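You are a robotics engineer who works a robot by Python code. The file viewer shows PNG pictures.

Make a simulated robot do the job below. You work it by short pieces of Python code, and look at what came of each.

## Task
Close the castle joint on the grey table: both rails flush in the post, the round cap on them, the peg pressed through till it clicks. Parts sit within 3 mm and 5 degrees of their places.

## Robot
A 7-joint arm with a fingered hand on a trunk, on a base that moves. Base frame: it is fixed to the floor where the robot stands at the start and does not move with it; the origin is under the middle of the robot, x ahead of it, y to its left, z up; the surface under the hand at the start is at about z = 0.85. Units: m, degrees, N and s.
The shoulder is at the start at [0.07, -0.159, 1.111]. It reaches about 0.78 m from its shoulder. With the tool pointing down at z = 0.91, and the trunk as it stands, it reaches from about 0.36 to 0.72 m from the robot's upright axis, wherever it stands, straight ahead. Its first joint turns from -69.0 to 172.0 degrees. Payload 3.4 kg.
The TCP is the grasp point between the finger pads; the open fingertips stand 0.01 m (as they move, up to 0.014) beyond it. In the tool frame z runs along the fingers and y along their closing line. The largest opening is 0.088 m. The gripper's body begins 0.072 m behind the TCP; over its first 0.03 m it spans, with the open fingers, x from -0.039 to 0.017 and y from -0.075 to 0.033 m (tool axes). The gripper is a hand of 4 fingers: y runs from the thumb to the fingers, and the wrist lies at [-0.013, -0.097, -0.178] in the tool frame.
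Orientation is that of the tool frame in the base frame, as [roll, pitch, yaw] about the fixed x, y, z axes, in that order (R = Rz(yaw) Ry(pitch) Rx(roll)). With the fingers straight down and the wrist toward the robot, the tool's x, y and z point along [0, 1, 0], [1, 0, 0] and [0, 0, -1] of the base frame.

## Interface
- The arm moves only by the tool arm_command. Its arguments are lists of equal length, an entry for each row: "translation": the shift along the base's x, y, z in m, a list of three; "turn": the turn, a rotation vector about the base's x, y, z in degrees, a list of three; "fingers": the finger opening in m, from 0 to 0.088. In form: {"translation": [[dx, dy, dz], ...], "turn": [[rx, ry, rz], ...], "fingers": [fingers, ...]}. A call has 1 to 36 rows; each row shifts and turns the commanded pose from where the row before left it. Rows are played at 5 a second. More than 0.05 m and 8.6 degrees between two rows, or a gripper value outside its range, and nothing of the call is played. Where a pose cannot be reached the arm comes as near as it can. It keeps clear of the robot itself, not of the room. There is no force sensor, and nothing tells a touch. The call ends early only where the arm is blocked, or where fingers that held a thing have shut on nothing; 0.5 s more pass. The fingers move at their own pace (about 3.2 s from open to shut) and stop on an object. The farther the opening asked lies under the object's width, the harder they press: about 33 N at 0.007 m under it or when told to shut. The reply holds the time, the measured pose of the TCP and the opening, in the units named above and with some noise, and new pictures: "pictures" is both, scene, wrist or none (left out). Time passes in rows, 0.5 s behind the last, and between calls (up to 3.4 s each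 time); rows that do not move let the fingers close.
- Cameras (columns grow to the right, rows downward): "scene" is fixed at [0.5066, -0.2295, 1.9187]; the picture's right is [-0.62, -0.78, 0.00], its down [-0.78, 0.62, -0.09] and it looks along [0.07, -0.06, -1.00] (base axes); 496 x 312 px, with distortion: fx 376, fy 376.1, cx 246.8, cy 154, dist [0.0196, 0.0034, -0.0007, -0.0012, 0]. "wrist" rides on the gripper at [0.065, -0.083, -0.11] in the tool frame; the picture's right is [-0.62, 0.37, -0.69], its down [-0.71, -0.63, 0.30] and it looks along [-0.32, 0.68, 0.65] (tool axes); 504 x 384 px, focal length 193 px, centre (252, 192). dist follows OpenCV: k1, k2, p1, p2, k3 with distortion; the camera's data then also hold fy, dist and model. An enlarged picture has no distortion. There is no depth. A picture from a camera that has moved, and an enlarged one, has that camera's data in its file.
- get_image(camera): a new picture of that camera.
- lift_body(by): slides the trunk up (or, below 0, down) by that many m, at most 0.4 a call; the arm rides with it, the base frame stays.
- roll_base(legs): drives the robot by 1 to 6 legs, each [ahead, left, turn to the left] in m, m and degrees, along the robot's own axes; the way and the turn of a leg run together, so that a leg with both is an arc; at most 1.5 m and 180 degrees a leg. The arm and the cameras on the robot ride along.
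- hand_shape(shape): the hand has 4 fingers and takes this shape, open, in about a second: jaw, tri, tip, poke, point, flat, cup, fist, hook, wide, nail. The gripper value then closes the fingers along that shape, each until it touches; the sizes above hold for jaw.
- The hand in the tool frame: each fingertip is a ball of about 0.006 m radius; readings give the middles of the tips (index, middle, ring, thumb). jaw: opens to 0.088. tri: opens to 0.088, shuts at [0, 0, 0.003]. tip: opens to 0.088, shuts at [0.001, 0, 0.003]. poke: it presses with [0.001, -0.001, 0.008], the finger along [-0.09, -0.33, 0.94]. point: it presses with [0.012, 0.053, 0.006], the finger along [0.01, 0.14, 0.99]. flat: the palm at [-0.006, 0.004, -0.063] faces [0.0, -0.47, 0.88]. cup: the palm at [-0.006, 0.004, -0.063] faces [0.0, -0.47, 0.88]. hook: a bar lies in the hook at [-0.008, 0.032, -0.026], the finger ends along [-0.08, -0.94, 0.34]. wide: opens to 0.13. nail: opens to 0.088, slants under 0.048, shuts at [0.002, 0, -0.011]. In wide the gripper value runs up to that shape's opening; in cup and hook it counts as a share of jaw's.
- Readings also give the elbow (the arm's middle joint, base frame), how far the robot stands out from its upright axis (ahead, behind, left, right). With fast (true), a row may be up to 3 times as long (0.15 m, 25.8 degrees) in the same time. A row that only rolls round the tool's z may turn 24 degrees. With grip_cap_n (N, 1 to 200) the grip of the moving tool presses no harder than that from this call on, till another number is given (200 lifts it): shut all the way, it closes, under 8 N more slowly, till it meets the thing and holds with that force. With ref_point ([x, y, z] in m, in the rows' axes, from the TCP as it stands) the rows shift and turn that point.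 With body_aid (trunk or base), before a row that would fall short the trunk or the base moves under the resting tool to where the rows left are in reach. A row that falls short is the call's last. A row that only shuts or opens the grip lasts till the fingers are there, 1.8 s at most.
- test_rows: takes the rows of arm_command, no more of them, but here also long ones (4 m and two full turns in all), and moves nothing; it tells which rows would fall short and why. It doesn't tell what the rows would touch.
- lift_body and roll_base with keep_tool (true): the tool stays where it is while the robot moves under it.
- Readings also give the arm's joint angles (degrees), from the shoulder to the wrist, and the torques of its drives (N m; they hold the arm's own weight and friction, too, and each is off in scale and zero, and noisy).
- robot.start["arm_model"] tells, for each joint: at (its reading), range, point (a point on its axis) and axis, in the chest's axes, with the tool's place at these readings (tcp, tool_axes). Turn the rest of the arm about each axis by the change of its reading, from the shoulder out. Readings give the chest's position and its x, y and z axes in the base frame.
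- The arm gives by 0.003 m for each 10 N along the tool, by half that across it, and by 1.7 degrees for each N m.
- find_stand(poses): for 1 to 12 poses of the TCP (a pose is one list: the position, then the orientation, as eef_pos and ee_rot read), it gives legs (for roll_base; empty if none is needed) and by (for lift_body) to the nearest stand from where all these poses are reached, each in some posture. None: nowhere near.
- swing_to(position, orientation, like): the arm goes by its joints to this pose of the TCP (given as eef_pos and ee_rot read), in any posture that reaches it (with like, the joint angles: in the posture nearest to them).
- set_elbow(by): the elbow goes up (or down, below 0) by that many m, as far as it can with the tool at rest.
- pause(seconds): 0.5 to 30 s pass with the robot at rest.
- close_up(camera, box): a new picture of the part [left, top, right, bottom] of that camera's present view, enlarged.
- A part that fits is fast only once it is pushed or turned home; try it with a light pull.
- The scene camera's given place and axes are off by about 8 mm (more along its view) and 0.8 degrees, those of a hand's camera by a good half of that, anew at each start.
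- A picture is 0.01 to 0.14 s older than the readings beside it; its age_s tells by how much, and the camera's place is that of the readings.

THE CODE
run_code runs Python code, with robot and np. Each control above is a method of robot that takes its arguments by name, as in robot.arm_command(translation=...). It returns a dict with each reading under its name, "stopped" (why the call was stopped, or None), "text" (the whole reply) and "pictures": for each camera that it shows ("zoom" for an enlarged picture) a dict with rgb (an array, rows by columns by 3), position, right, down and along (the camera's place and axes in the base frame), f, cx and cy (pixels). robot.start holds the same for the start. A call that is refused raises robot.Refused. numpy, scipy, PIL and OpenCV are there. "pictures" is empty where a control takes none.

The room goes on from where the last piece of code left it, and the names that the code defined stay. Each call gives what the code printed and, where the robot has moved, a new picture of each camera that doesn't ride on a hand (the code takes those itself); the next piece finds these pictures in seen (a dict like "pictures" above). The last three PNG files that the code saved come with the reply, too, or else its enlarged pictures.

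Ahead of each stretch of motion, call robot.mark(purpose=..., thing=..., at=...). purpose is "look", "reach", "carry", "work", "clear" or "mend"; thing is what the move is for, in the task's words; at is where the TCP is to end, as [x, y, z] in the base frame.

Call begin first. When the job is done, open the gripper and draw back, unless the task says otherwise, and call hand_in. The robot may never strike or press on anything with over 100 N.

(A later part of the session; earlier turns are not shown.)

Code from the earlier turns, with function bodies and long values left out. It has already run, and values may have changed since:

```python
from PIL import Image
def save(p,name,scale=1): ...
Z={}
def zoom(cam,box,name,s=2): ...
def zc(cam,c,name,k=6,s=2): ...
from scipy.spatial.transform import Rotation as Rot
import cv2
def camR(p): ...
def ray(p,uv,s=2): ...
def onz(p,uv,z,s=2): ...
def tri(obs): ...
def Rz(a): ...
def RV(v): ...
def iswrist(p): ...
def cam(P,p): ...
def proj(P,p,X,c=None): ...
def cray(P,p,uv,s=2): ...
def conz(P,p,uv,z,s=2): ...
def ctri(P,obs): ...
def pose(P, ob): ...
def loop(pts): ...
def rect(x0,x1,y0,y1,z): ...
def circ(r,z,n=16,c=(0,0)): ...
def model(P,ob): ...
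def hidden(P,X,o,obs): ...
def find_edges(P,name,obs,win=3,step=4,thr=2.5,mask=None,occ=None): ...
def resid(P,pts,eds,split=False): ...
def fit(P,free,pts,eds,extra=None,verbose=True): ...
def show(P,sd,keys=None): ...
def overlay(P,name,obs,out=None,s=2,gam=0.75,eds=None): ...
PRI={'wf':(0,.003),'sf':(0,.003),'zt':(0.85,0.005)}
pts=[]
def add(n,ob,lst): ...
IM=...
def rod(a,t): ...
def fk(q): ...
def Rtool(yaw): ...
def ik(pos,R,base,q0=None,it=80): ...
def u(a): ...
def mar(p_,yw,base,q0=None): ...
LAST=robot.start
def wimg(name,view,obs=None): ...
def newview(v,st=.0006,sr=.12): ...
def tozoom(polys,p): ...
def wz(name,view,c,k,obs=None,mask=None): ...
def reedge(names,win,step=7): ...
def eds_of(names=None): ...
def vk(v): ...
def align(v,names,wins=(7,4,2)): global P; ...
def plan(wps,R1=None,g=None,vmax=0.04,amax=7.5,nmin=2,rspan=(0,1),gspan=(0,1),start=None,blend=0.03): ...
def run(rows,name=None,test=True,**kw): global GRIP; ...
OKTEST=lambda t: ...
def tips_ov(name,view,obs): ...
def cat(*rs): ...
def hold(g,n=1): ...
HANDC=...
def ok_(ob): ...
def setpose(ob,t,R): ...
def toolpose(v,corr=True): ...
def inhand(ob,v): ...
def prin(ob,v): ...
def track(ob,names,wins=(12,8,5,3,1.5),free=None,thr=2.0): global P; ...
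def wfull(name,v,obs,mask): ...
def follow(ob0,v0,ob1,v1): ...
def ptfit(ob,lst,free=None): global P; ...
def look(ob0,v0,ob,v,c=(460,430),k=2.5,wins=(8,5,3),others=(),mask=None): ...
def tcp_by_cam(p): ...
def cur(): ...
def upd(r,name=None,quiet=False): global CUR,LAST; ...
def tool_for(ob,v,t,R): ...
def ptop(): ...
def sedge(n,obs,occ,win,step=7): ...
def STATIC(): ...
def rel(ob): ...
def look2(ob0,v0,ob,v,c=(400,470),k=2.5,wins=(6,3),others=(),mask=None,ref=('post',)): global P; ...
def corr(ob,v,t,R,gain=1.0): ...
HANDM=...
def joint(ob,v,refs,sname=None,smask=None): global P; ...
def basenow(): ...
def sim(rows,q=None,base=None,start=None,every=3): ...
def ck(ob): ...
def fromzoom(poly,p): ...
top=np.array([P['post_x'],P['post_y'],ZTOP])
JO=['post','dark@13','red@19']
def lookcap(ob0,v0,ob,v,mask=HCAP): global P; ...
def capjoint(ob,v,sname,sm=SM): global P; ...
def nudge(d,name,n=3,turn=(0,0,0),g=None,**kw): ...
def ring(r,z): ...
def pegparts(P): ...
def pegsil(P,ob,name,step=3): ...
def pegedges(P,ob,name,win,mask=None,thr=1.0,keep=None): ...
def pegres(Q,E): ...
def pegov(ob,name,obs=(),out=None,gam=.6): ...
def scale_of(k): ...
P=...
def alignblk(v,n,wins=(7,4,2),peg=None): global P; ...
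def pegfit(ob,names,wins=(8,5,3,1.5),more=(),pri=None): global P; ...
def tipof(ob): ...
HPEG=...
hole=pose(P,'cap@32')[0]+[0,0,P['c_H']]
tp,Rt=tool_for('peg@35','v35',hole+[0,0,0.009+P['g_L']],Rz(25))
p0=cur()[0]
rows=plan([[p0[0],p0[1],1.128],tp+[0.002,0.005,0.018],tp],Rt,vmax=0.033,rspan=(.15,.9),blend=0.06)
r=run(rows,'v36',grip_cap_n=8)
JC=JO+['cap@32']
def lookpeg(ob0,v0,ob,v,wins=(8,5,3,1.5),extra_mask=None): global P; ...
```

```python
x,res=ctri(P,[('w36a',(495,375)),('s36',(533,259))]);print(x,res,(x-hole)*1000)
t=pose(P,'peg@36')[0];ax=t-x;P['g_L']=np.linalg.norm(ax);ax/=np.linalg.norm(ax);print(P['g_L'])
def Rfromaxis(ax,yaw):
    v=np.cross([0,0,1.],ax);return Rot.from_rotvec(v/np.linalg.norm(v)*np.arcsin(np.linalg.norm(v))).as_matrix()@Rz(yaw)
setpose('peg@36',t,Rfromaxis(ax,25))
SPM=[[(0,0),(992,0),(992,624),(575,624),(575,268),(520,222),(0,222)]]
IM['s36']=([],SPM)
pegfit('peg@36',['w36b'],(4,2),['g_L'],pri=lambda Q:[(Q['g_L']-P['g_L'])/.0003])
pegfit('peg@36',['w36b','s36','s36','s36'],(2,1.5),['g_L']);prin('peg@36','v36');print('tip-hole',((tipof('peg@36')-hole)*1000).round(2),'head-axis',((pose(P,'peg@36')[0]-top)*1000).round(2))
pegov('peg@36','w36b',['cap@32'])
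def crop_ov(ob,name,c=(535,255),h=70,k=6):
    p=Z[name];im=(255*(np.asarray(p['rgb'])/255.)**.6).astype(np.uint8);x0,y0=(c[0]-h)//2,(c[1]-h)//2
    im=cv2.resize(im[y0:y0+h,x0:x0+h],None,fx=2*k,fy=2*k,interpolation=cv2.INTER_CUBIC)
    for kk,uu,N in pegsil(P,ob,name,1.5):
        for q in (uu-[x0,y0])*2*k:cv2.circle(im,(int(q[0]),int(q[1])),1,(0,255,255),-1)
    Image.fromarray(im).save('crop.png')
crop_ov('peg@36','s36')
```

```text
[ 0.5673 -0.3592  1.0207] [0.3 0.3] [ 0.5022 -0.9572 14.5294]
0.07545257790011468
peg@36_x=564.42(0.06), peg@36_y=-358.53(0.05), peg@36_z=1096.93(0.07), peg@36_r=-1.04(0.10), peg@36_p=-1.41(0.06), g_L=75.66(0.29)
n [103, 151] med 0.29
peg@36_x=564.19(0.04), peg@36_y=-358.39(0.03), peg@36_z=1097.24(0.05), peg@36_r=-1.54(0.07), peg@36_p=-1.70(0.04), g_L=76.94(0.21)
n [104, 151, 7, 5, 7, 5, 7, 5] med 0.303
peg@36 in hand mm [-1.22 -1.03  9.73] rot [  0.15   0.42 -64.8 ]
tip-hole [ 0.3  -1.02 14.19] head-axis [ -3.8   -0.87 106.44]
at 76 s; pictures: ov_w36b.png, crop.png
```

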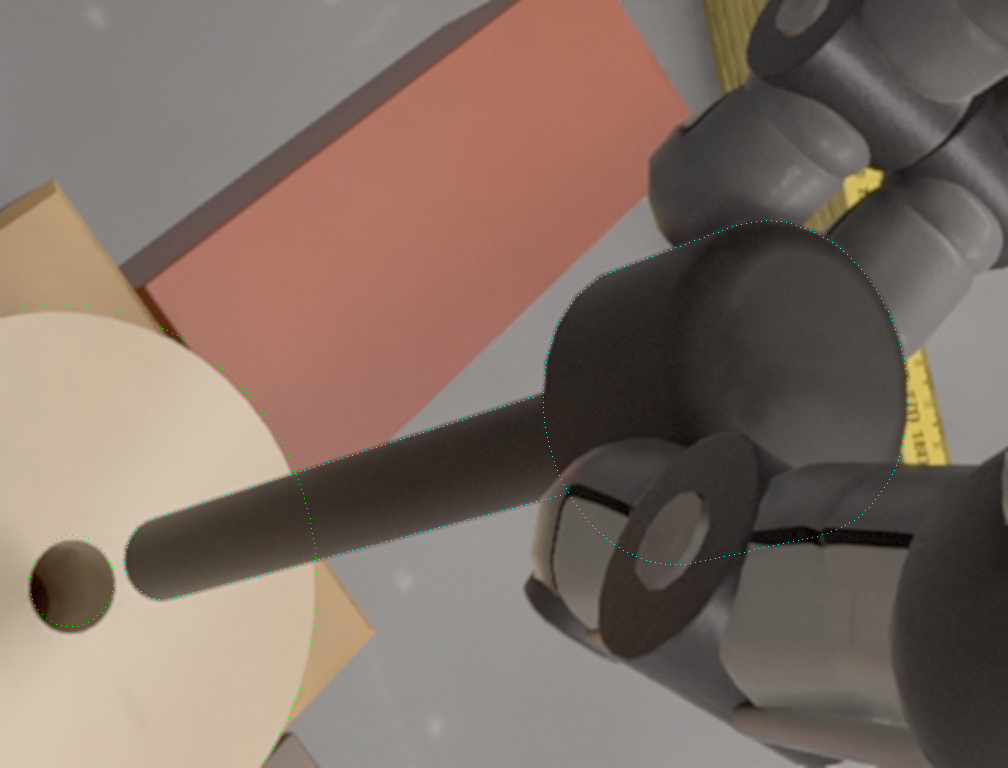

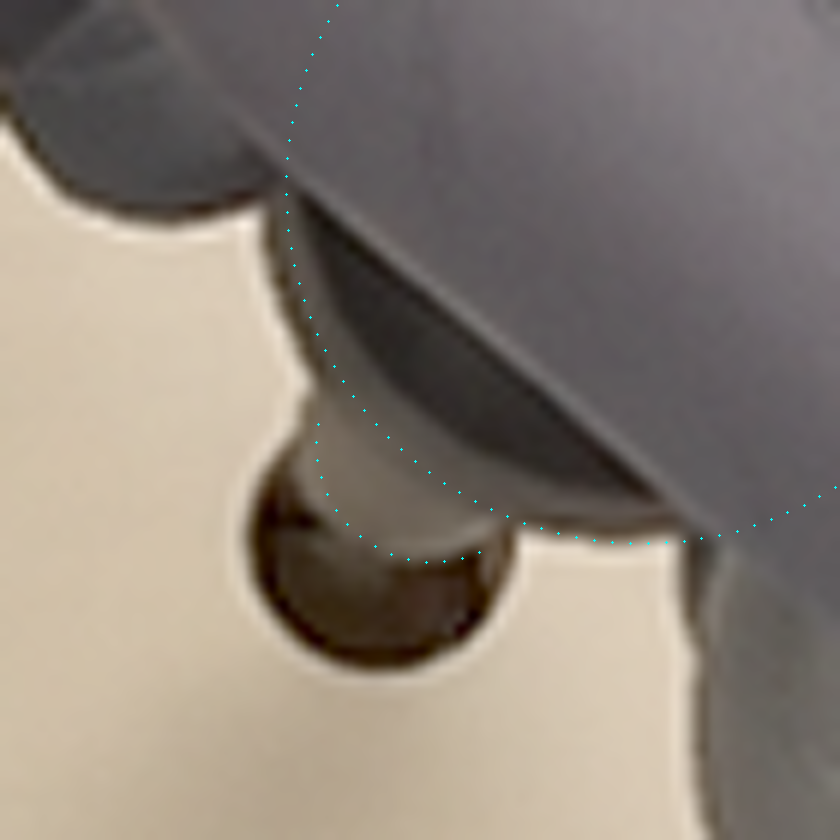

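```python
MKP=HPEG+[[(372,466),(480,415),(490,370),(545,335),(640,300),(640,420),(530,480),(385,505)]]
def alignloc(v,mk=None):
    global P
    n='w'+v[1:];mk=mk or MKP
    for w in(4,2.5,1.5):
        e=find_edges(P,n+'a',['cap@32'],win=w,step=2,mask=tozoom(mk,Z[n+'a']))*2+find_edges(P,n+'b',['cap@32'],win=w+1,step=2,mask=tozoom(mk,Z[n+'b']))*2+find_edges(P,n,JO,win=w,step=6,mask=mk,occ=JC)+find_edges(P,n+'a',['post'],win=w,step=8,mask=tozoom(mk,Z[n+'a']),occ=JC)
        P,sd=fit(P,vk(v),[],e,verbose=w<2)
    show(P,sd)
def report(ob,v):
    prin(ob,v);t,R=pose(P,ob);print('tip-hole',((tipof(ob)-hole)*1000).round(2),'tip-axis',((tipof(ob)-top)*1000).round(2),'head-axis',((t-top)*1000).round(2),'lean',np.degrees(R[:2,2]).round(2))
alignloc('v36');pegfit('peg@36',['w36b','s36','s36','s36'],(4,2,1.5),['g_L']);report('peg@36','v36');crop_ov('peg@36','s36')
tp,Rt=corr('peg@36','v36',hole+[0.0002,0.0001,0.0025+P['g_L']],Rz(P['peg@36_a']));print((tp-cur()[0])*1000)
run(plan([tp],Rt,vmax=0.005,nmin=3),'v37',test=False)
def lookpeg(ob0,v0,ob,v,wins=(6,4,2,1.5),tipmask=None,scene=True):
    n='w'+v[1:];wfull(n,v,JC,MKP);wz(n+'a',v,(380,490),3.2,JC,MKP);wz(n+'b',v,(440,455),5.5,JC,HPEG)
    alignloc(v);follow(ob0,v0,ob,v)
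    if tipmask:IM[n+'b']=(JC,IM[n+'b'][1]+tipmask)
    pegfit(ob,[n+'b'],wins);report(ob,v);pegov(ob,n+'b',['cap@32'])
    if scene:
        s='s'+v[1:];Z[s]=robot.close_up(camera='scene',box=[268-496/12,143-26,268+496/12,143+26])['pictures']['zoom'];crop_ov(ob,s)
lookpeg('peg@36','v36','peg@37','v37')
```

```text
n 1310 rms 0.426 med 0.286
v36_tx=-0.49(0.09), v36_ty=0.16(0.08), v36_tz=0.84(0.08), v36_rx=-0.00(0.04), v36_ry=-0.10(0.05), v36_rz=0.12(0.04)
peg@36_x=564.48(0.04), peg@36_y=-357.72(0.03), peg@36_z=1097.80(0.05), peg@36_r=-1.71(0.06), peg@36_p=-1.69(0.03), g_L=77.32(0.19)
n [96, 150, 16, 7, 16, 7, 16, 7] med 0.558
peg@36 in hand mm [-1.61 -0.56 10.34] rot [  0.23   0.39 -64.94]
tip-hole [ 0.69 -0.57 14.38] tip-axis [-0.47 -1.32 29.75] head-axis [ -3.51  -0.2  107.01] lean [-2.25  0.83]
[  2.9596  -0.6049 -11.7987]
4 rows
pos [ 0.5682 -0.357   1.0951] rot [179.41  -0.23  89.7 ] open 0.0142 stopped None 
 q [153.5, 87.9, 55.6, 106.3, 81.5, 84.6, -150.6] tau [6.5, -9.27, 7.74, -1.0, -0.03, -0.27, -0.05] chest [0.0463, -0.0796, 1.111] t 76.7 
 tips [[0.0071, 0.0113, 0.0026], [-0.0064, 0.0125, 0.0023], [-0.0203, -0.0031, -0.0547], [-0.0002, -0.0143, 0.0033]]
n 1313 rms 0.432 med 0.265
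v37_tx=-0.58(0.08), v37_ty=0.60(0.06), v37_tz=1.00(0.07), v37_rx=0.02(0.04), v37_ry=-0.11(0.05), v37_rz=0.13(0.04)
peg@37_x=567.20(0.08), peg@37_y=-357.46(0.05), peg@37_z=1086.01(0.10), peg@37_r=0.33(0.04), peg@37_p=-0.42(0.03)
n [102, 151] med 0.307
peg@37 in hand mm [-1.11 -0.54 10.07] rot [  0.54   0.06 -64.94]
tip-hole [0.69 1.46 2.52] tip-axis [-0.47  0.71 17.89] head-axis [-0.8   0.06 95.21] lean [-0.24 -0.48]
at 77 s; pictures: scene, ov_w37b.png, crop.png
```

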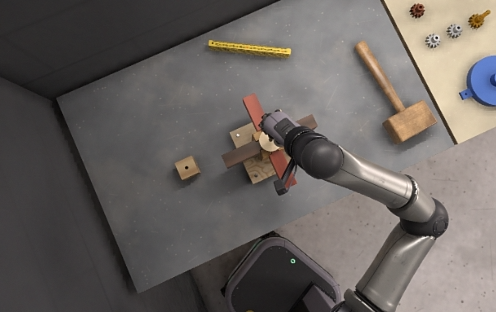

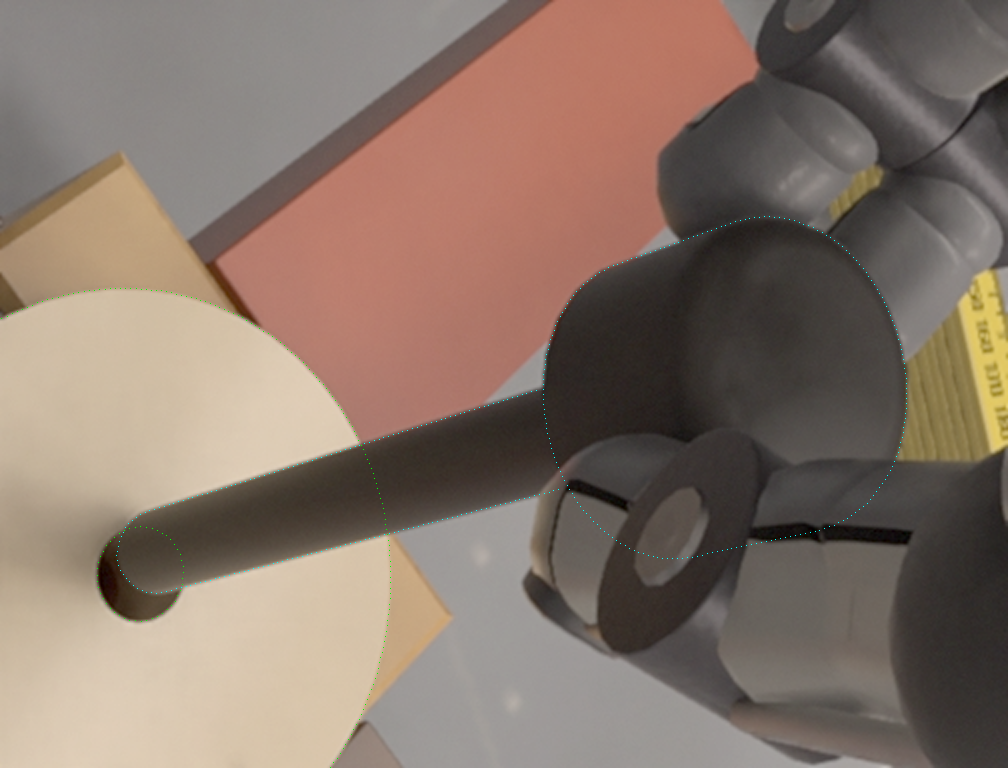

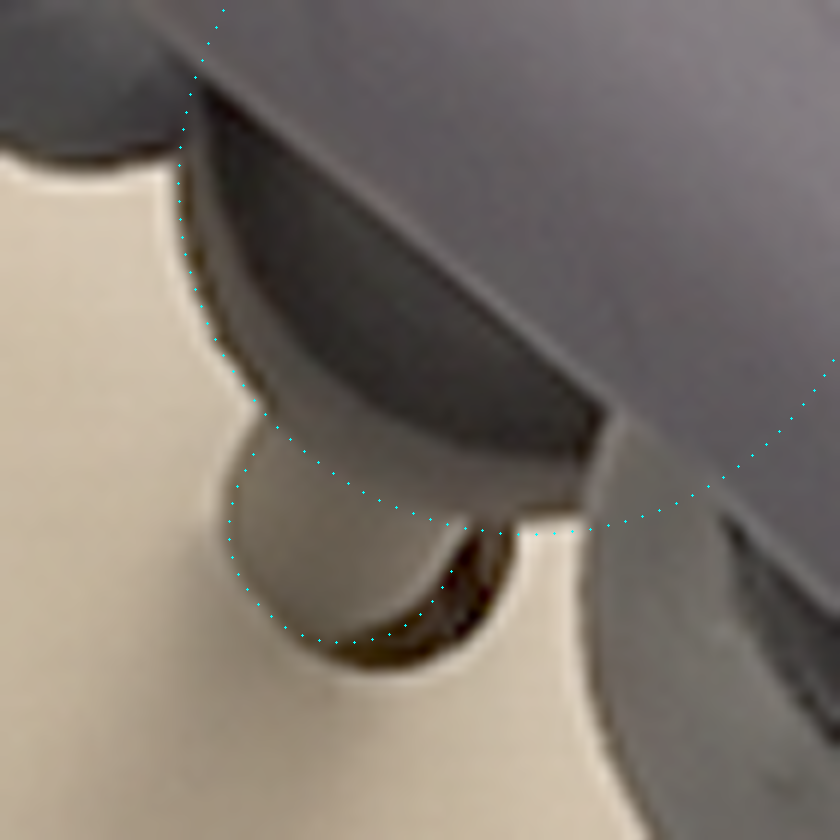

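```python
rows=dict(translation=[[-.0005,-.0009,-.0005],[-.0002,-.0004,-.001],[0,0,-.0012],[0,0,-.0013]],turn=[[0,0,0]]*4,fingers=[0.0]*4)
run(rows,'v38',test=False)
lookpeg('peg@37','v37','peg@38','v38')
```

```text
4 rows
pos [ 0.5668 -0.3583  1.0909] rot [179.41  -0.29  89.65] open 0.0142 stopped None 
 q [153.4, 88.5, 55.4, 106.6, 81.1, 84.4, -150.9] tau [6.94, -8.96, 7.1, -0.01, -0.2, -0.48, 0.08] chest [0.0463, -0.0796, 1.111] t 77.8 
 tips [[0.0071, 0.0113, 0.0026], [-0.0064, 0.0125, 0.0023], [-0.0203, -0.0031, -0.0547], [-0.0002, -0.0143, 0.0033]]
n 1329 rms 0.438 med 0.257
v38_tx=0.54(0.07), v38_ty=-0.12(0.06), v38_tz=1.21(0.06), v38_rx=-0.02(0.04), v38_ry=-0.09(0.05), v38_rz=0.17(0.04)
peg@38_x=567.03(0.06), peg@38_y=-359.43(0.04), peg@38_z=1081.90(0.08), peg@38_r=1.39(0.04), peg@38_p=-0.14(0.02)
n [101, 147] med 0.342
peg@38 in hand mm [-1.09 -0.46 10.23] rot [  1.62  -0.29 -64.94]
tip-hole [-0.42  0.62 -1.56] tip-axis [-1.58 -0.13 13.81] head-axis [-0.96 -1.91 91.11] lean [ 0.45 -1.32]
at 78 s; pictures: scene, ov_w38b.png, crop.png
```

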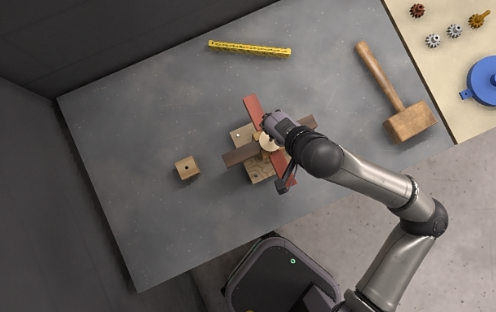

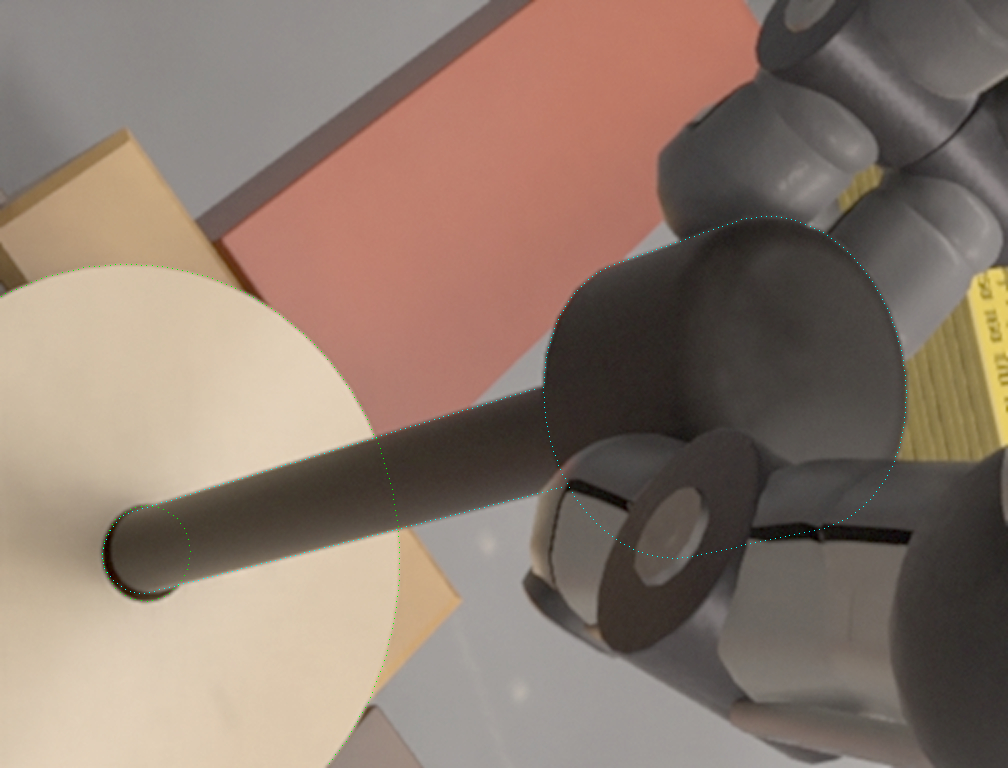

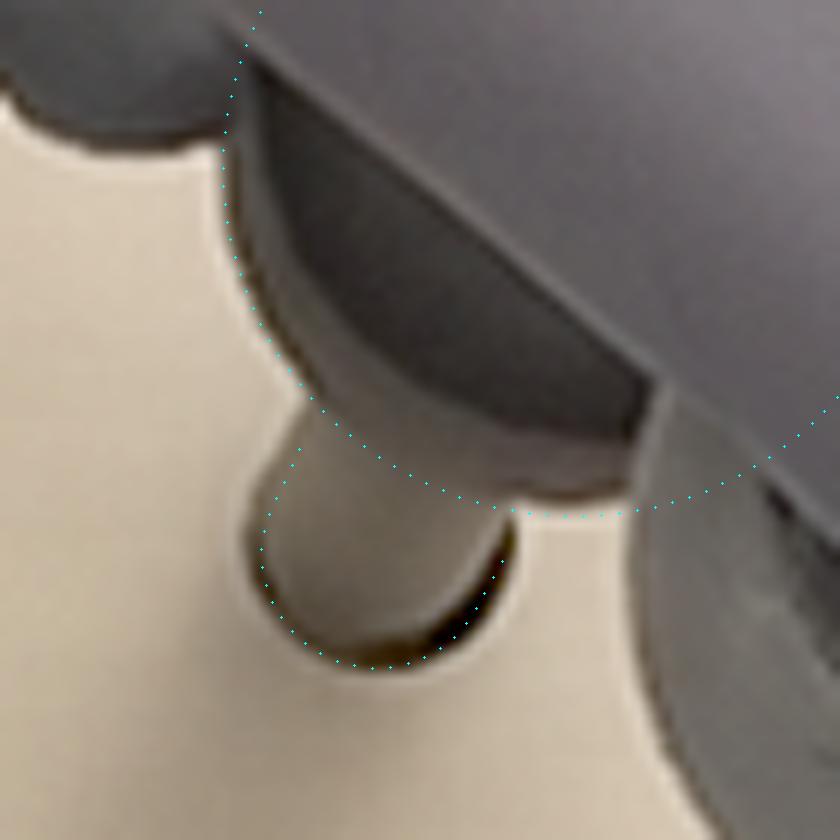

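```python
robot.mark(purpose='work',thing='peg',at=[0.569,-0.357,1.017])
p0=cur()[0]
run(plan([p0+[0.0003,0.0003,-.004],p0+[0.001,0.0011,-.009],p0+[0.001,0.0012,-.022]],vmax=0.004),'v39',test=False)
def holemask(name,v):
    # hide the part of the shaft that is inside the cap
    c=proj(P,Z[name],hole)*2;x=c[0]+50;return [[(0,0),(x,0),(x,768),(0,768)]]
def lookin(ob0,v0,ob,v):
    global hole
    n='w'+v[1:];s='s'+v[1:];wfull(n,v,JC,MKP);wz(n+'a',v,(420,470),3.2,JC,MKP);wz(n+'b',v,(455,450),5.5,JC,HPEG)
    Z[s]=robot.close_up(camera='scene',box=[268-496/12,143-26,268+496/12,143+26])['pictures']['zoom']
    IM[s]=(['cap@32'],[[(400,0),(400,215),(560,420),(600,624),(992,624),(992,0)]]);track('cap@32',[s],(4,2,1.5),free=['cap@32_x','cap@32_y']);hole=pose(P,'cap@32')[0]+[0,0,P['c_H']];print('cap hole - axis',((hole-top)*1000).round(2))
    alignloc(v);follow(ob0,v0,ob,v);IM[n+'b']=(JC,IM[n+'b'][1]+holemask(n+'b',v))
    pegfit(ob,[n+'b'],(8,5,3,1.5));report(ob,v);print('gap under head',((pose(P,ob)[0]-hole)[2]*1000).round(2));pegov(ob,n+'b',['cap@32']);pegov(ob,s,['cap@32'],gam=.8)
lookin('peg@38','v38','peg@39','v39')
```

```text
8 rows
pos [ 0.5686 -0.3567  1.069 ] rot [179.43  -0.31  89.69] open 0.0142 stopped None 
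 q [152.0, 90.6, 53.9, 108.8, 78.9, 82.2, -150.0] tau [6.74, -8.71, 7.04, -0.07, -0.2, -0.45, 0.11] chest [0.0463, -0.0796, 1.111] t 79.8 
 tips [[0.0071, 0.0113, 0.0026], [-0.0064, 0.0125, 0.0023], [-0.0203, -0.0031, -0.0547], [-0.0002, -0.0143, 0.0033]]
n 52 rms 0.326 med 0.091
cap@32_x=567.42(0.11), cap@32_y=-358.24(0.07)
cap hole - axis [-0.57 -0.72 15.37]
n 1256 rms 0.416 med 0.242
v39_tx=-0.32(0.06), v39_ty=0.16(0.05), v39_tz=1.14(0.06), v39_rx=-0.05(0.04), v39_ry=-0.11(0.05), v39_rz=0.15(0.04)
peg@39_x=566.70(0.13), peg@39_y=-357.02(0.08), peg@39_z=1061.12(0.15), peg@39_r=1.85(0.06), peg@39_p=0.64(0.02)
n [102, 68] med 0.645
peg@39 in hand mm [-0.56 -1.72  8.98] rot [  2.47   0.14 -64.94]
tip-hole [ -2.56   3.12 -22.33] tip-axis [-3.13  2.4  -6.96] head-axis [-1.29  0.5  70.32] lean [ 1.36 -1.41]
gap under head 54.95
at 80 s; pictures: scene, ov_w39b.png, ov_s39.png
```

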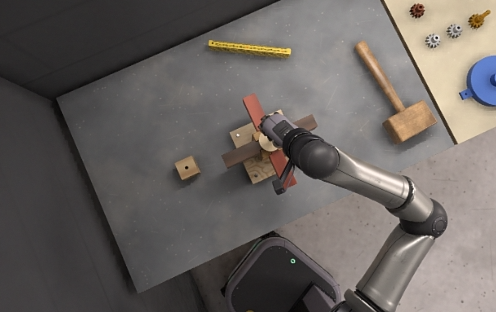

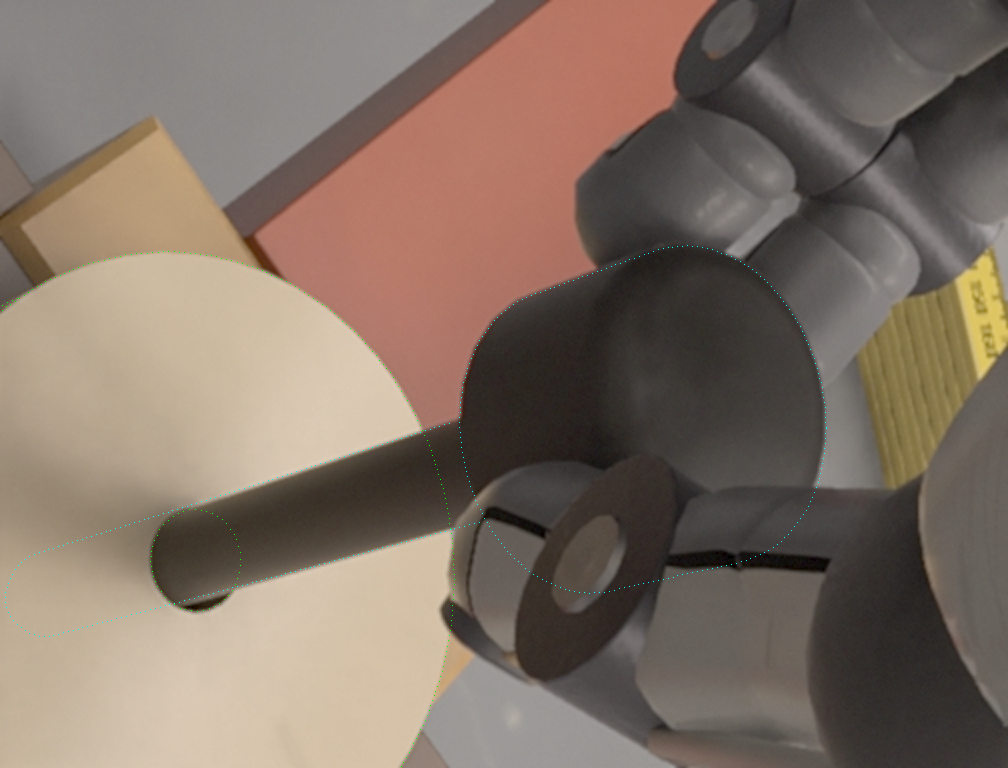

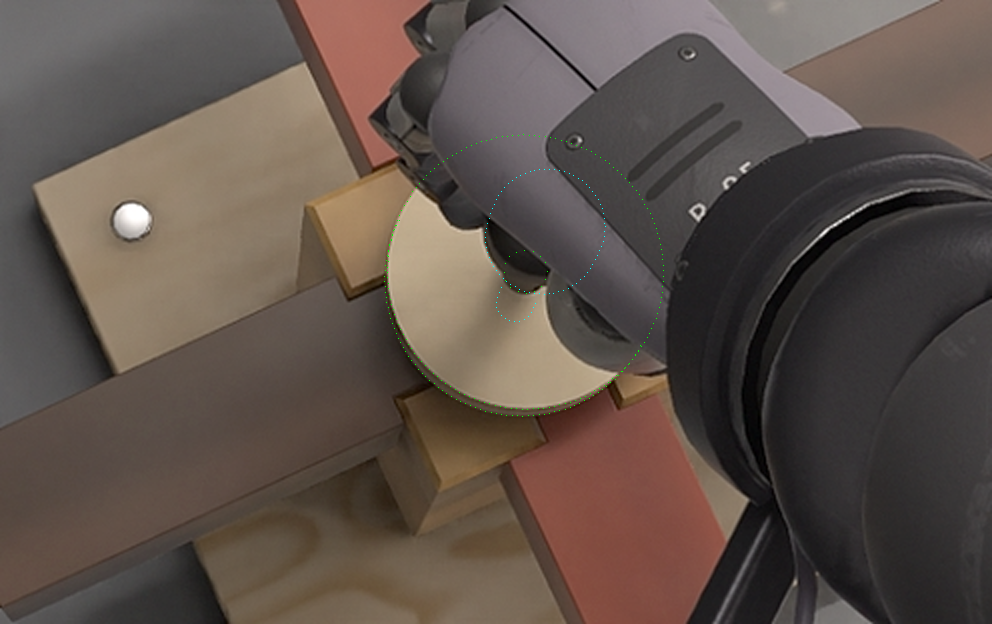

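```python
p0=cur()[0]
run(plan([p0+[0.0002,0,-.038]],vmax=0.006),'v40',test=False)
def lookin(ob0,v0,ob,v,wins=(8,5,3,1.5),hm=None,mk=None,cap=True):
    global hole
    n='w'+v[1:];s='s'+v[1:];wfull(n,v,JC,MKP);wz(n+'a',v,(460,460),3.2,JC,MKP);wz(n+'b',v,(480,445),5.5,JC,hm or HPEG)
    Z[s]=robot.close_up(camera='scene',box=[268-496/12,143-26,268+496/12,143+26])['pictures']['zoom']
    IM[s]=(['cap@32'],[[(340,0),(340,215),(400,230),(500,380),(500,624),(992,624),(992,0)]])
    if cap:track('cap@32',[s],(4,2,1.5),free=['cap@32_x','cap@32_y'])
    hole=pose(P,'cap@32')[0]+[0,0,P['c_H']];print('cap hole - axis',((hole-top)*1000).round(2))
    alignloc(v,mk or HPEG+[[(435,440),(480,400),(490,370),(545,335),(640,300),(640,420),(530,480),(440,480)]]);follow(ob0,v0,ob,v);IM[n+'b']=(JC,IM[n+'b'][1]+[[(0,0),(proj(P,Z[n+'b'],hole)[0]*2+10,0),(proj(P,Z[n+'b'],hole)[0]*2+10,768),(0,768)]][:int((pose(P,ob)[0]-hole)[2]>.012)])
    def pri(Q):
        t,R=pose(Q,ob);x=t+R@[0,0,-Q['g_L']];g=(t-hole)[2];y=t+R@[0,0,-g];return np.r_[(x-top)[:2]/.0002,(y-hole)[:2]/.0001]
    pegfit(ob,[n+'b'],wins,pri=pri);report(ob,v);print('gap under head',((pose(P,ob)[0]-hole)[2]*1000).round(2),'tcp',toolpose(v)[0]);pegov(ob,n+'b',['cap@32']);pegov(ob,s,['cap@32'],gam=.8)
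lookin('peg@38','v38','peg@40','v40')
```

```text
9 rows
pos [ 0.5681 -0.3554  1.0309] rot [179.47  -0.34  89.83] open 0.0096 stopped None 
 q [149.6, 94.4, 51.4, 111.9, 75.0, 78.4, -149.0] tau [6.71, -8.94, 7.23, 0.33, -0.22, -0.5, 0.1] chest [0.0462, -0.0797, 1.111] t 82.1 
 tips [[0.007, 0.0089, 0.0035], [-0.0069, 0.0068, 0.0023], [-0.0212, -0.004, -0.0546], [-0.0003, -0.0089, 0.0012]]
n 31 rms 0.622 med 0.24
cap@32_x=567.75(0.23), cap@32_y=-356.59(0.13)
cap hole - axis [-0.25  0.93 15.37]
n 959 rms 0.563 med 0.254
v40_tx=-0.52(0.05), v40_ty=-1.77(0.04), v40_tz=0.79(0.09), v40_rx=0.11(0.05), v40_ry=-0.31(0.04), v40_rz=-0.07(0.04)
peg@40_x=567.24(0.11), peg@40_y=-357.07(0.07), peg@40_z=1022.49(0.15), peg@40_r=-0.26(0.18), peg@40_p=-0.79(0.15)
n [62] med 0.285
peg@40 in hand mm [ 0.03 -0.5   9.18] rot [ -0.19   0.33 -64.93]
tip-hole [  0.61  -0.35 -60.99] tip-axis [  0.36   0.58 -45.62] head-axis [-0.76  0.45 31.7 ] lean [-0.83 -0.09]
gap under head 16.32 tcp [ 0.5676 -0.3572  1.0317]
at 82 s; pictures: scene, ov_w40b.png, ov_s40.png
```

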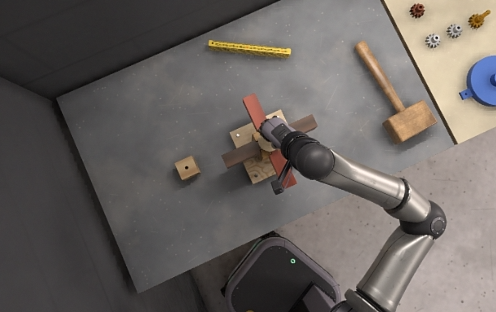

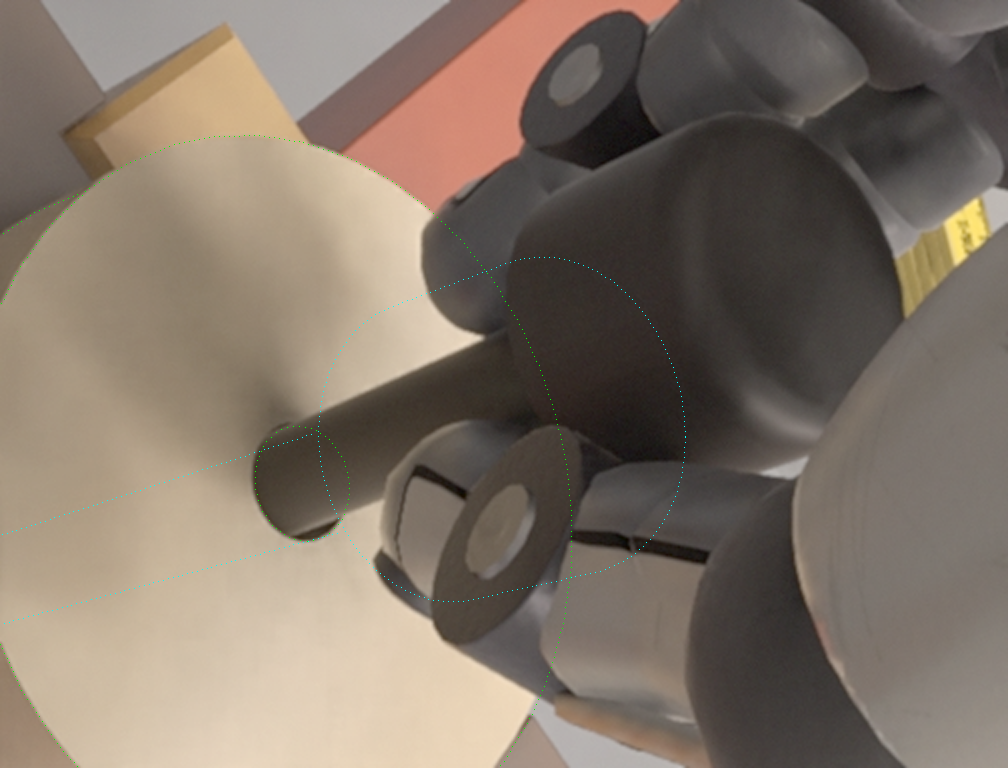

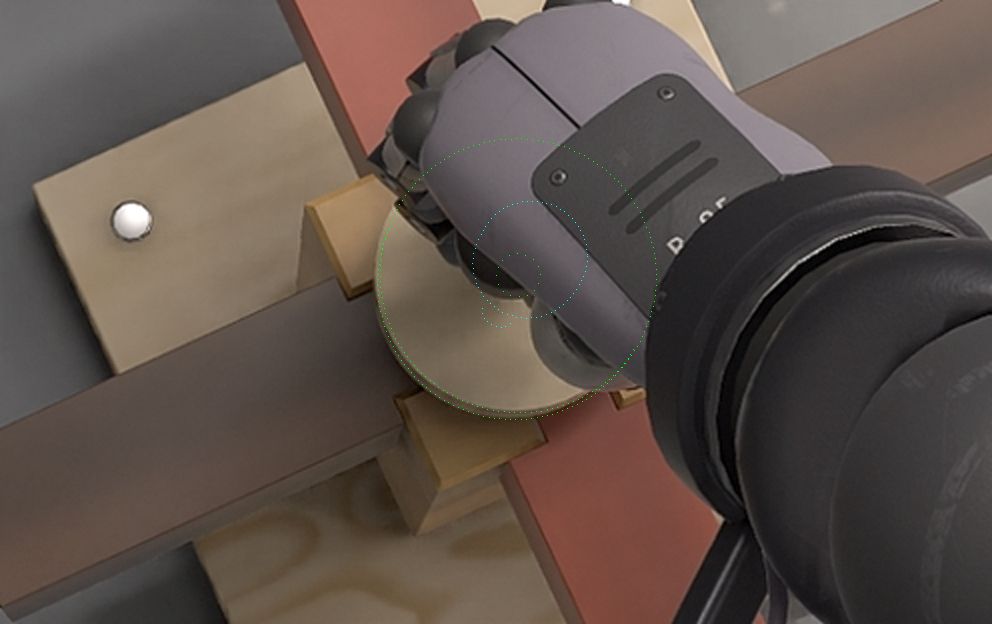

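```python
o,d=cray(P,Z['w40b'],(800,280))
for z in(1.055,1.06,1.065,1.07):print(z,((o+d*(z-o[2])/d[2])-top)*1000, proj(P,Z['s40'],o+d*(z-o[2])/d[2])*2)
x=o+d*(1.064-o[2])/d[2];ax=x-hole;ax/=np.linalg.norm(ax);setpose('peg@40',x-ax*.016,Rfromaxis(ax,25))
IM['w40b']=(JC,[[(0,0),(315,0),(345,768),(0,768)],[(365,560),(372,470),(430,410),(560,412),(620,445),(790,455),(800,400),(890,310),(1008,220),(1008,768),(365,768)]])
IM['s40']=([],[[(0,0),(992,0),(992,624),(530,624),(530,290),(465,255),(0,255)]])
pegfit('peg@40',['w40b'],(14,10,6,3),pri=lambda Q:((pose(Q,'peg@40')[0]+pose(Q,'peg@40')[1]@[0,0,-(pose(Q,'peg@40')[0]-hole)[2]])-hole)[:2]/.0001)
report('peg@40','v40');print('gap',(pose(P,'peg@40')[0]-hole)*1000);pegov('peg@40','w40b',['cap@32']);crop_ov('peg@40','s40',(515,260),90,4)
```

```text
1.055 [ 5.3794  0.0851 64.2047] [519.9814 215.0643]
1.06 [ 0.2091  3.7443 69.2047] [523.7075 243.7738]
1.065 [-4.9611  7.4035 74.2047] [527.4823 272.859 ]
1.07 [-10.1314  11.0627  79.2047] [531.3069 302.3274]
peg@40_x=569.11(0.07), peg@40_y=-354.58(0.04), peg@40_z=1043.75(0.06), peg@40_r=-1.56(0.11), peg@40_p=2.62(0.08)
n [116, 37] med 0.628
peg@40 in hand mm [  2.69   1.67 -12.03] rot [  0.58   4.1  -64.71]
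tip-hole [ -0.95  -1.39 -39.63] tip-axis [ -1.2   -0.46 -24.26] head-axis [ 1.11  2.94 52.96] lean [1.71 2.52]
gap [ 1.3609  2.0126 37.5838]
at 82 s; pictures: ov_w40b.png, crop.png
```

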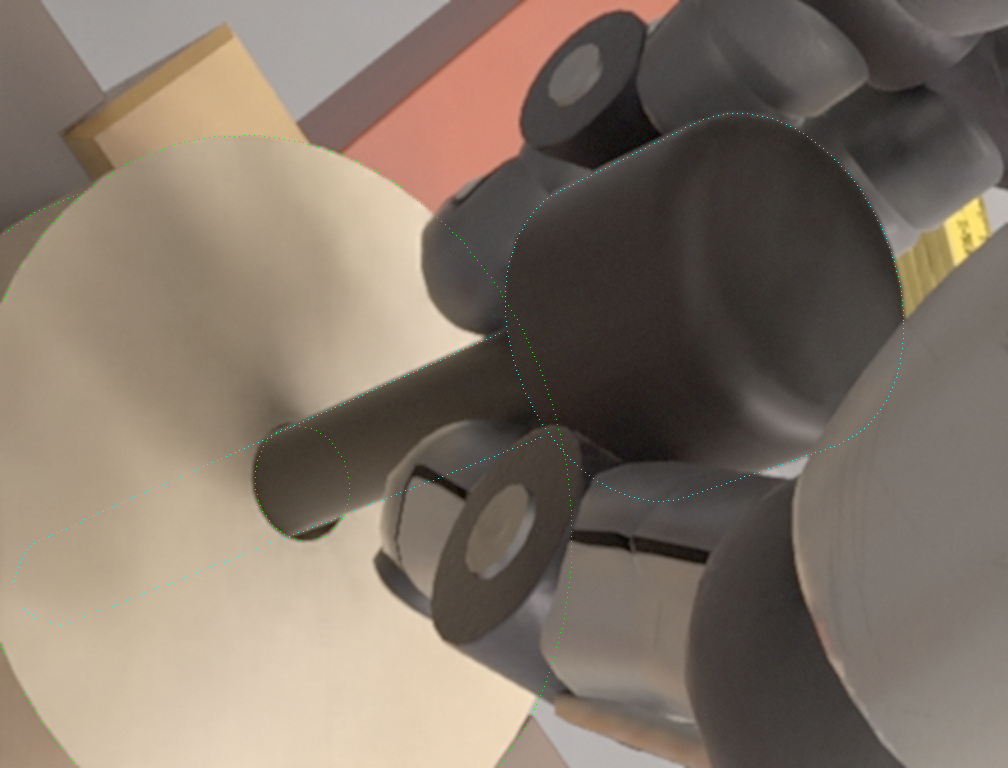

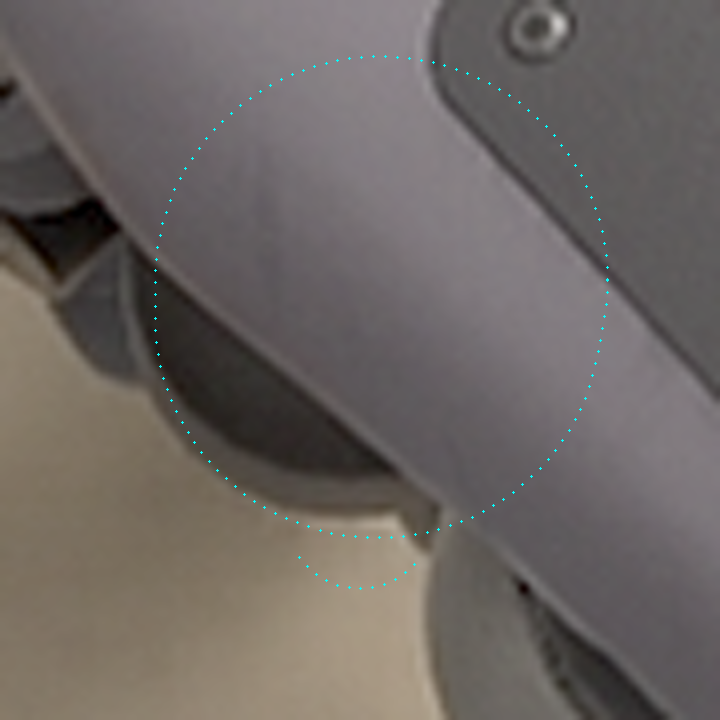

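```python
robot.mark(purpose='mend',thing='peg',at=cur()[0].round(4).tolist())
run(hold(0.04),'v41',test=False)
wz('w41b','v41',(480,445),5.5,JC,HANDM);pegov('peg@40','w41b',['cap@32'])
Z['s41']=robot.close_up(camera='scene',box=[268-496/12,143-26,268+496/12,143+26])['pictures']['zoom'];pegov('peg@40','s41',JC,gam=.8)
```

```text
1 rows
pos [ 0.5683 -0.3552  1.0308] rot [179.48  -0.32  89.83] open 0.0394 stopped None 
 q [149.6, 94.4, 51.4, 111.9, 75.0, 78.4, -149.0] tau [7.19, -9.02, 7.64, -0.44, -0.16, -0.37, 0.03] chest [0.0463, -0.0796, 1.111] t 83.5 
 tips [[0.0074, 0.025, 0.0029], [-0.0066, 0.0252, 0.0024], [-0.0215, -0.0065, -0.047], [0.0005, -0.0255, 0.0015]]
at 83 s; pictures: scene, ov_w41b.png, ov_s41.png
```

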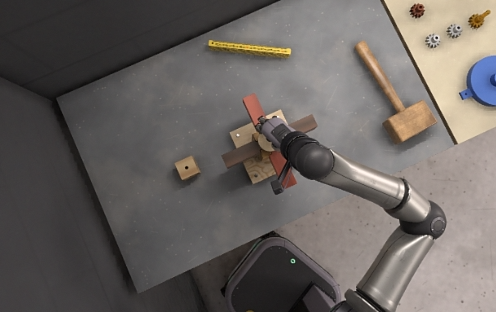

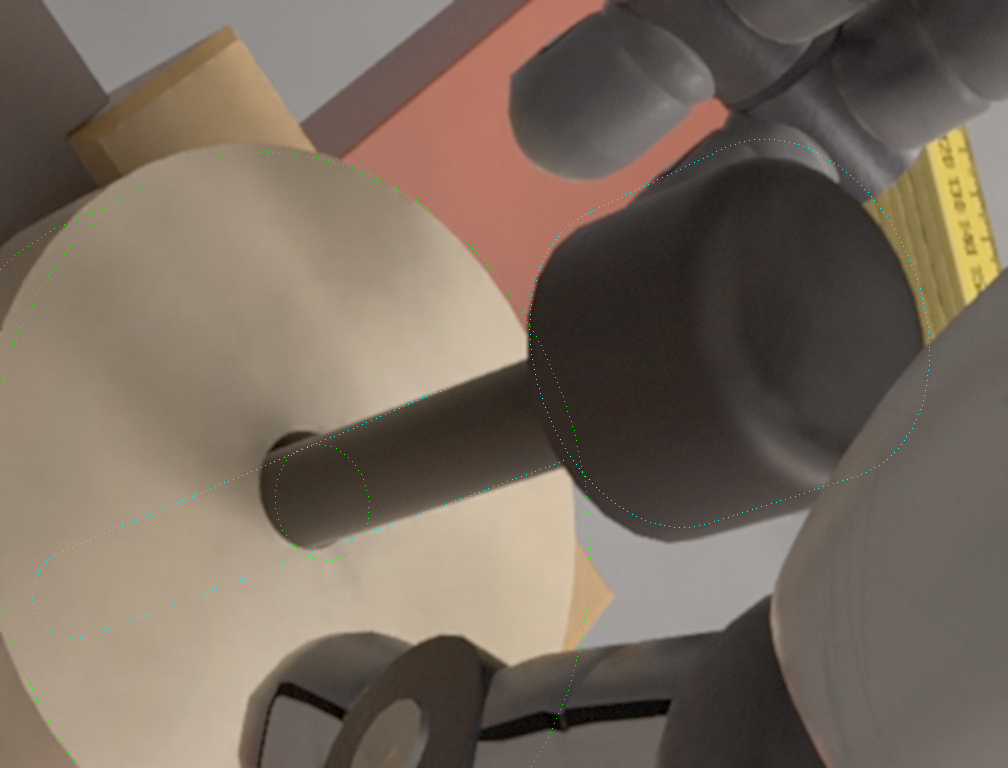

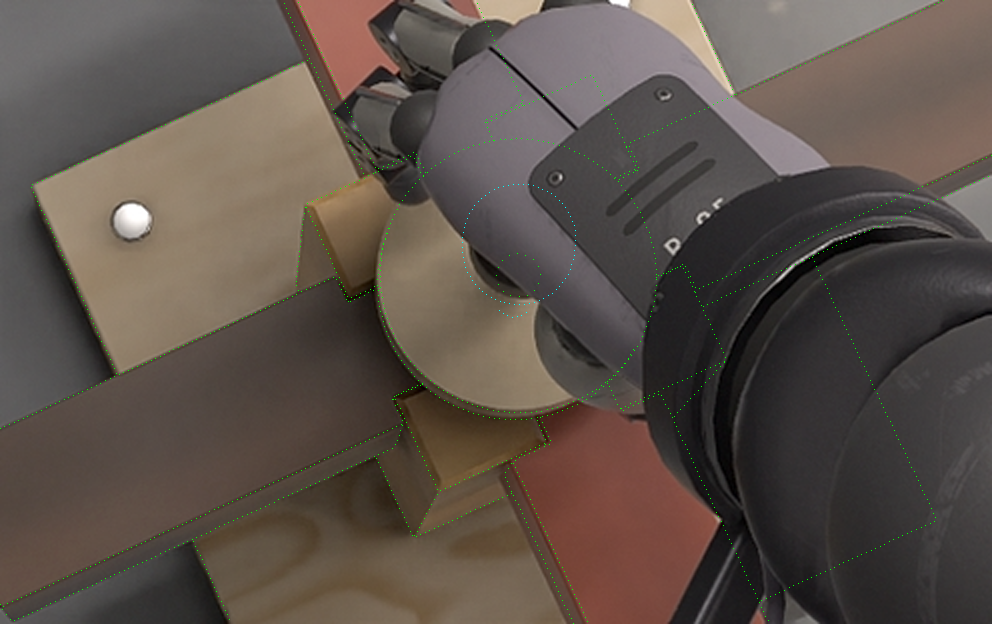

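```python
wfull('w41','v41',JC,HANDM);wz('w41a','v41',(460,460),3.2,JC,HANDM)
alignloc('v41',HANDM+[[(440,445),(480,400),(490,370),(545,335),(640,300),(640,420),(530,480),(445,485)]])
setpose('peg@41',*pose(P,'peg@40'))
IM['w41b']=(JC,[[(0,0),(325,0),(365,768),(0,768)],[(230,768),(240,650),(340,615),(750,600),(810,480),(915,340),(1008,240),(1008,768)]])
IM['s41']=([],[[(0,0),(992,0),(992,624),(528,624),(528,290),(475,258),(0,258)]])
def holepri(ob): return lambda Q:((pose(Q,ob)[0]+pose(Q,ob)[1]@[0,0,-(pose(Q,ob)[0]-hole)[2]])-hole)[:2]/.0003
pegfit('peg@41',['w41b'],(12,8,4),pri=holepri('peg@41'));pegfit('peg@41',['w41b']+['s41']*5,(3,2),pri=holepri('peg@41'))
report('peg@41','v41');print('gap',(pose(P,'peg@41')[0]-hole)*1000);pegov('peg@41','w41b',['cap@32']);crop_ov('peg@41','s41',(515,260),90,4)
t,R=pose(P,'peg@41');ht=t+R@[0,0,P['g_h']];print('head top',ht)
RK=Rtool(88)@RV([-12,0,0]);print(RK@[-0.09,-0.33,0.94])
robot.mark(purpose='reach',thing='peg',at=(ht+[0,0,.008]).round(4).tolist())
p0=cur()[0]
rows=plan([[p0[0],p0[1],ht[2]+.008],[ht[0]-.002,ht[1]-.0015,ht[2]+.023]],RK,vmax=0.015,rspan=(.55,1))
r=run(rows,'v42')
if r:
    upd(robot.hand_shape(shape='poke'),'v43');print(LAST['text'])
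    wz('w43a','v43',(460,460),3.2,JC,HANDM);tips_ov('w43a','v43',JC)
```

```text
n 1312 rms 0.47 med 0.28
v41_tx=-0.65(0.04), v41_ty=-1.14(0.03), v41_tz=0.97(0.07), v41_rx=-0.08(0.04), v41_ry=-0.37(0.04), v41_rz=-0.04(0.04)
peg@41_x=568.00(0.06), peg@41_y=-356.33(0.04), peg@41_z=1043.99(0.05), peg@41_r=-1.79(0.19), peg@41_p=1.52(0.12)
n [153, 43] med 0.748
peg@41_x=568.21(0.04), peg@41_y=-356.43(0.02), peg@41_z=1043.85(0.04), peg@41_r=-1.91(0.10), peg@41_p=0.75(0.06)
n [156, 41, 12, 2, 12, 2, 12, 2, 12, 2, 12, 2] med 0.867
peg@41 in hand mm [  0.01   0.74 -12.06] rot [ -0.61   2.46 -64.77]
tip-hole [  0.64  -2.6  -39.6 ] tip-axis [  0.39  -1.67 -24.22] head-axis [ 0.22  1.09 53.05] lean [-0.13  2.04]
gap [ 0.4654  0.1575 37.6788]
head top [ 0.5682 -0.3559  1.0598]
[-0.1304 -0.0855 -0.9881]
test: every row is in reach
fingertips at the last pose, as now bent (base frame): [[0.592, -0.354, 1.085], [0.592, -0.368, 1.085], [0.55, -0.38, 1.128], [0.542, -0.359, 1.076]]
6 rows
pos [ 0.5655 -0.3582  1.0824] rot [168.3    0.13  88.05] open 0.0398 stopped None 
 q [149.0, 98.0, 60.7, 117.6, 69.5, 78.8, -146.7] tau [5.87, -8.31, 7.17, -0.39, -0.17, -0.42, 0.01] chest [0.0449, -0.0806, 1.1111] t 85.1 
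 tips [[0.0068, 0.0257, 0.0035], [-0.0066, 0.0252, 0.0024], [-0.0215, -0.0065, -0.047], [0.0001, -0.0265, 0.0027]]
pos [ 0.5654 -0.3583  1.0822] rot [168.36   0.13  88.06] open 0.0 stopped None 
 q [149.0, 98.0, 60.6, 117.6, 69.5, 78.8, -146.7] tau [6.23, -8.4, 7.25, -0.47, -0.18, -0.38, 0.04] chest [0.0449, -0.0806, 1.1111] t 86.7 
 tips [[0.001, 0.0025, 0.0042], [-0.0073, -0.0028, -0.0358], [-0.0199, -0.0044, -0.0433], [0.0114, 0.0015, -0.0314]]
time_s: 86.7
eef_pos: [0.5652, -0.3596, 1.082]
ee_rot: [168.3, 0.1, 87.9]
opening: 0.0
shape: poke
fingertips: [[0.001, 0.0025, 0.0042], [-0.0073, -0.0028, -0.0358], [-0.0199, -0.0044, -0.0433], [0.0114, 0.0015, -0.0314]]
joint angles: [149.0, 98.0, 60.6, 117.6, 69.5, 78.8, -146.7]
joint torques: [6.23, -8.4, 7.25, -0.47, -0.18, -0.38, 0.04]
elbow: [0.2151, -0.4922, 1.0938]
trunk travel left (down, up): [-0.733, 0.107]
robot x, y, heading: [0.0441, -0.0788, 12.5]
stands out: [0.48, 0.249, 0.25, 0.503]
chest position: [0.0449, -0.0806, 1.1111]
chest axes: [[0.9766, 0.2153, 0.0], [-0.2153, 0.9766, 0.0018], [0.0004, -0.0018, 1.0]]
at 87 s; pictures: scene, ov_w41b.png, crop.png, ov_w43a.png
```

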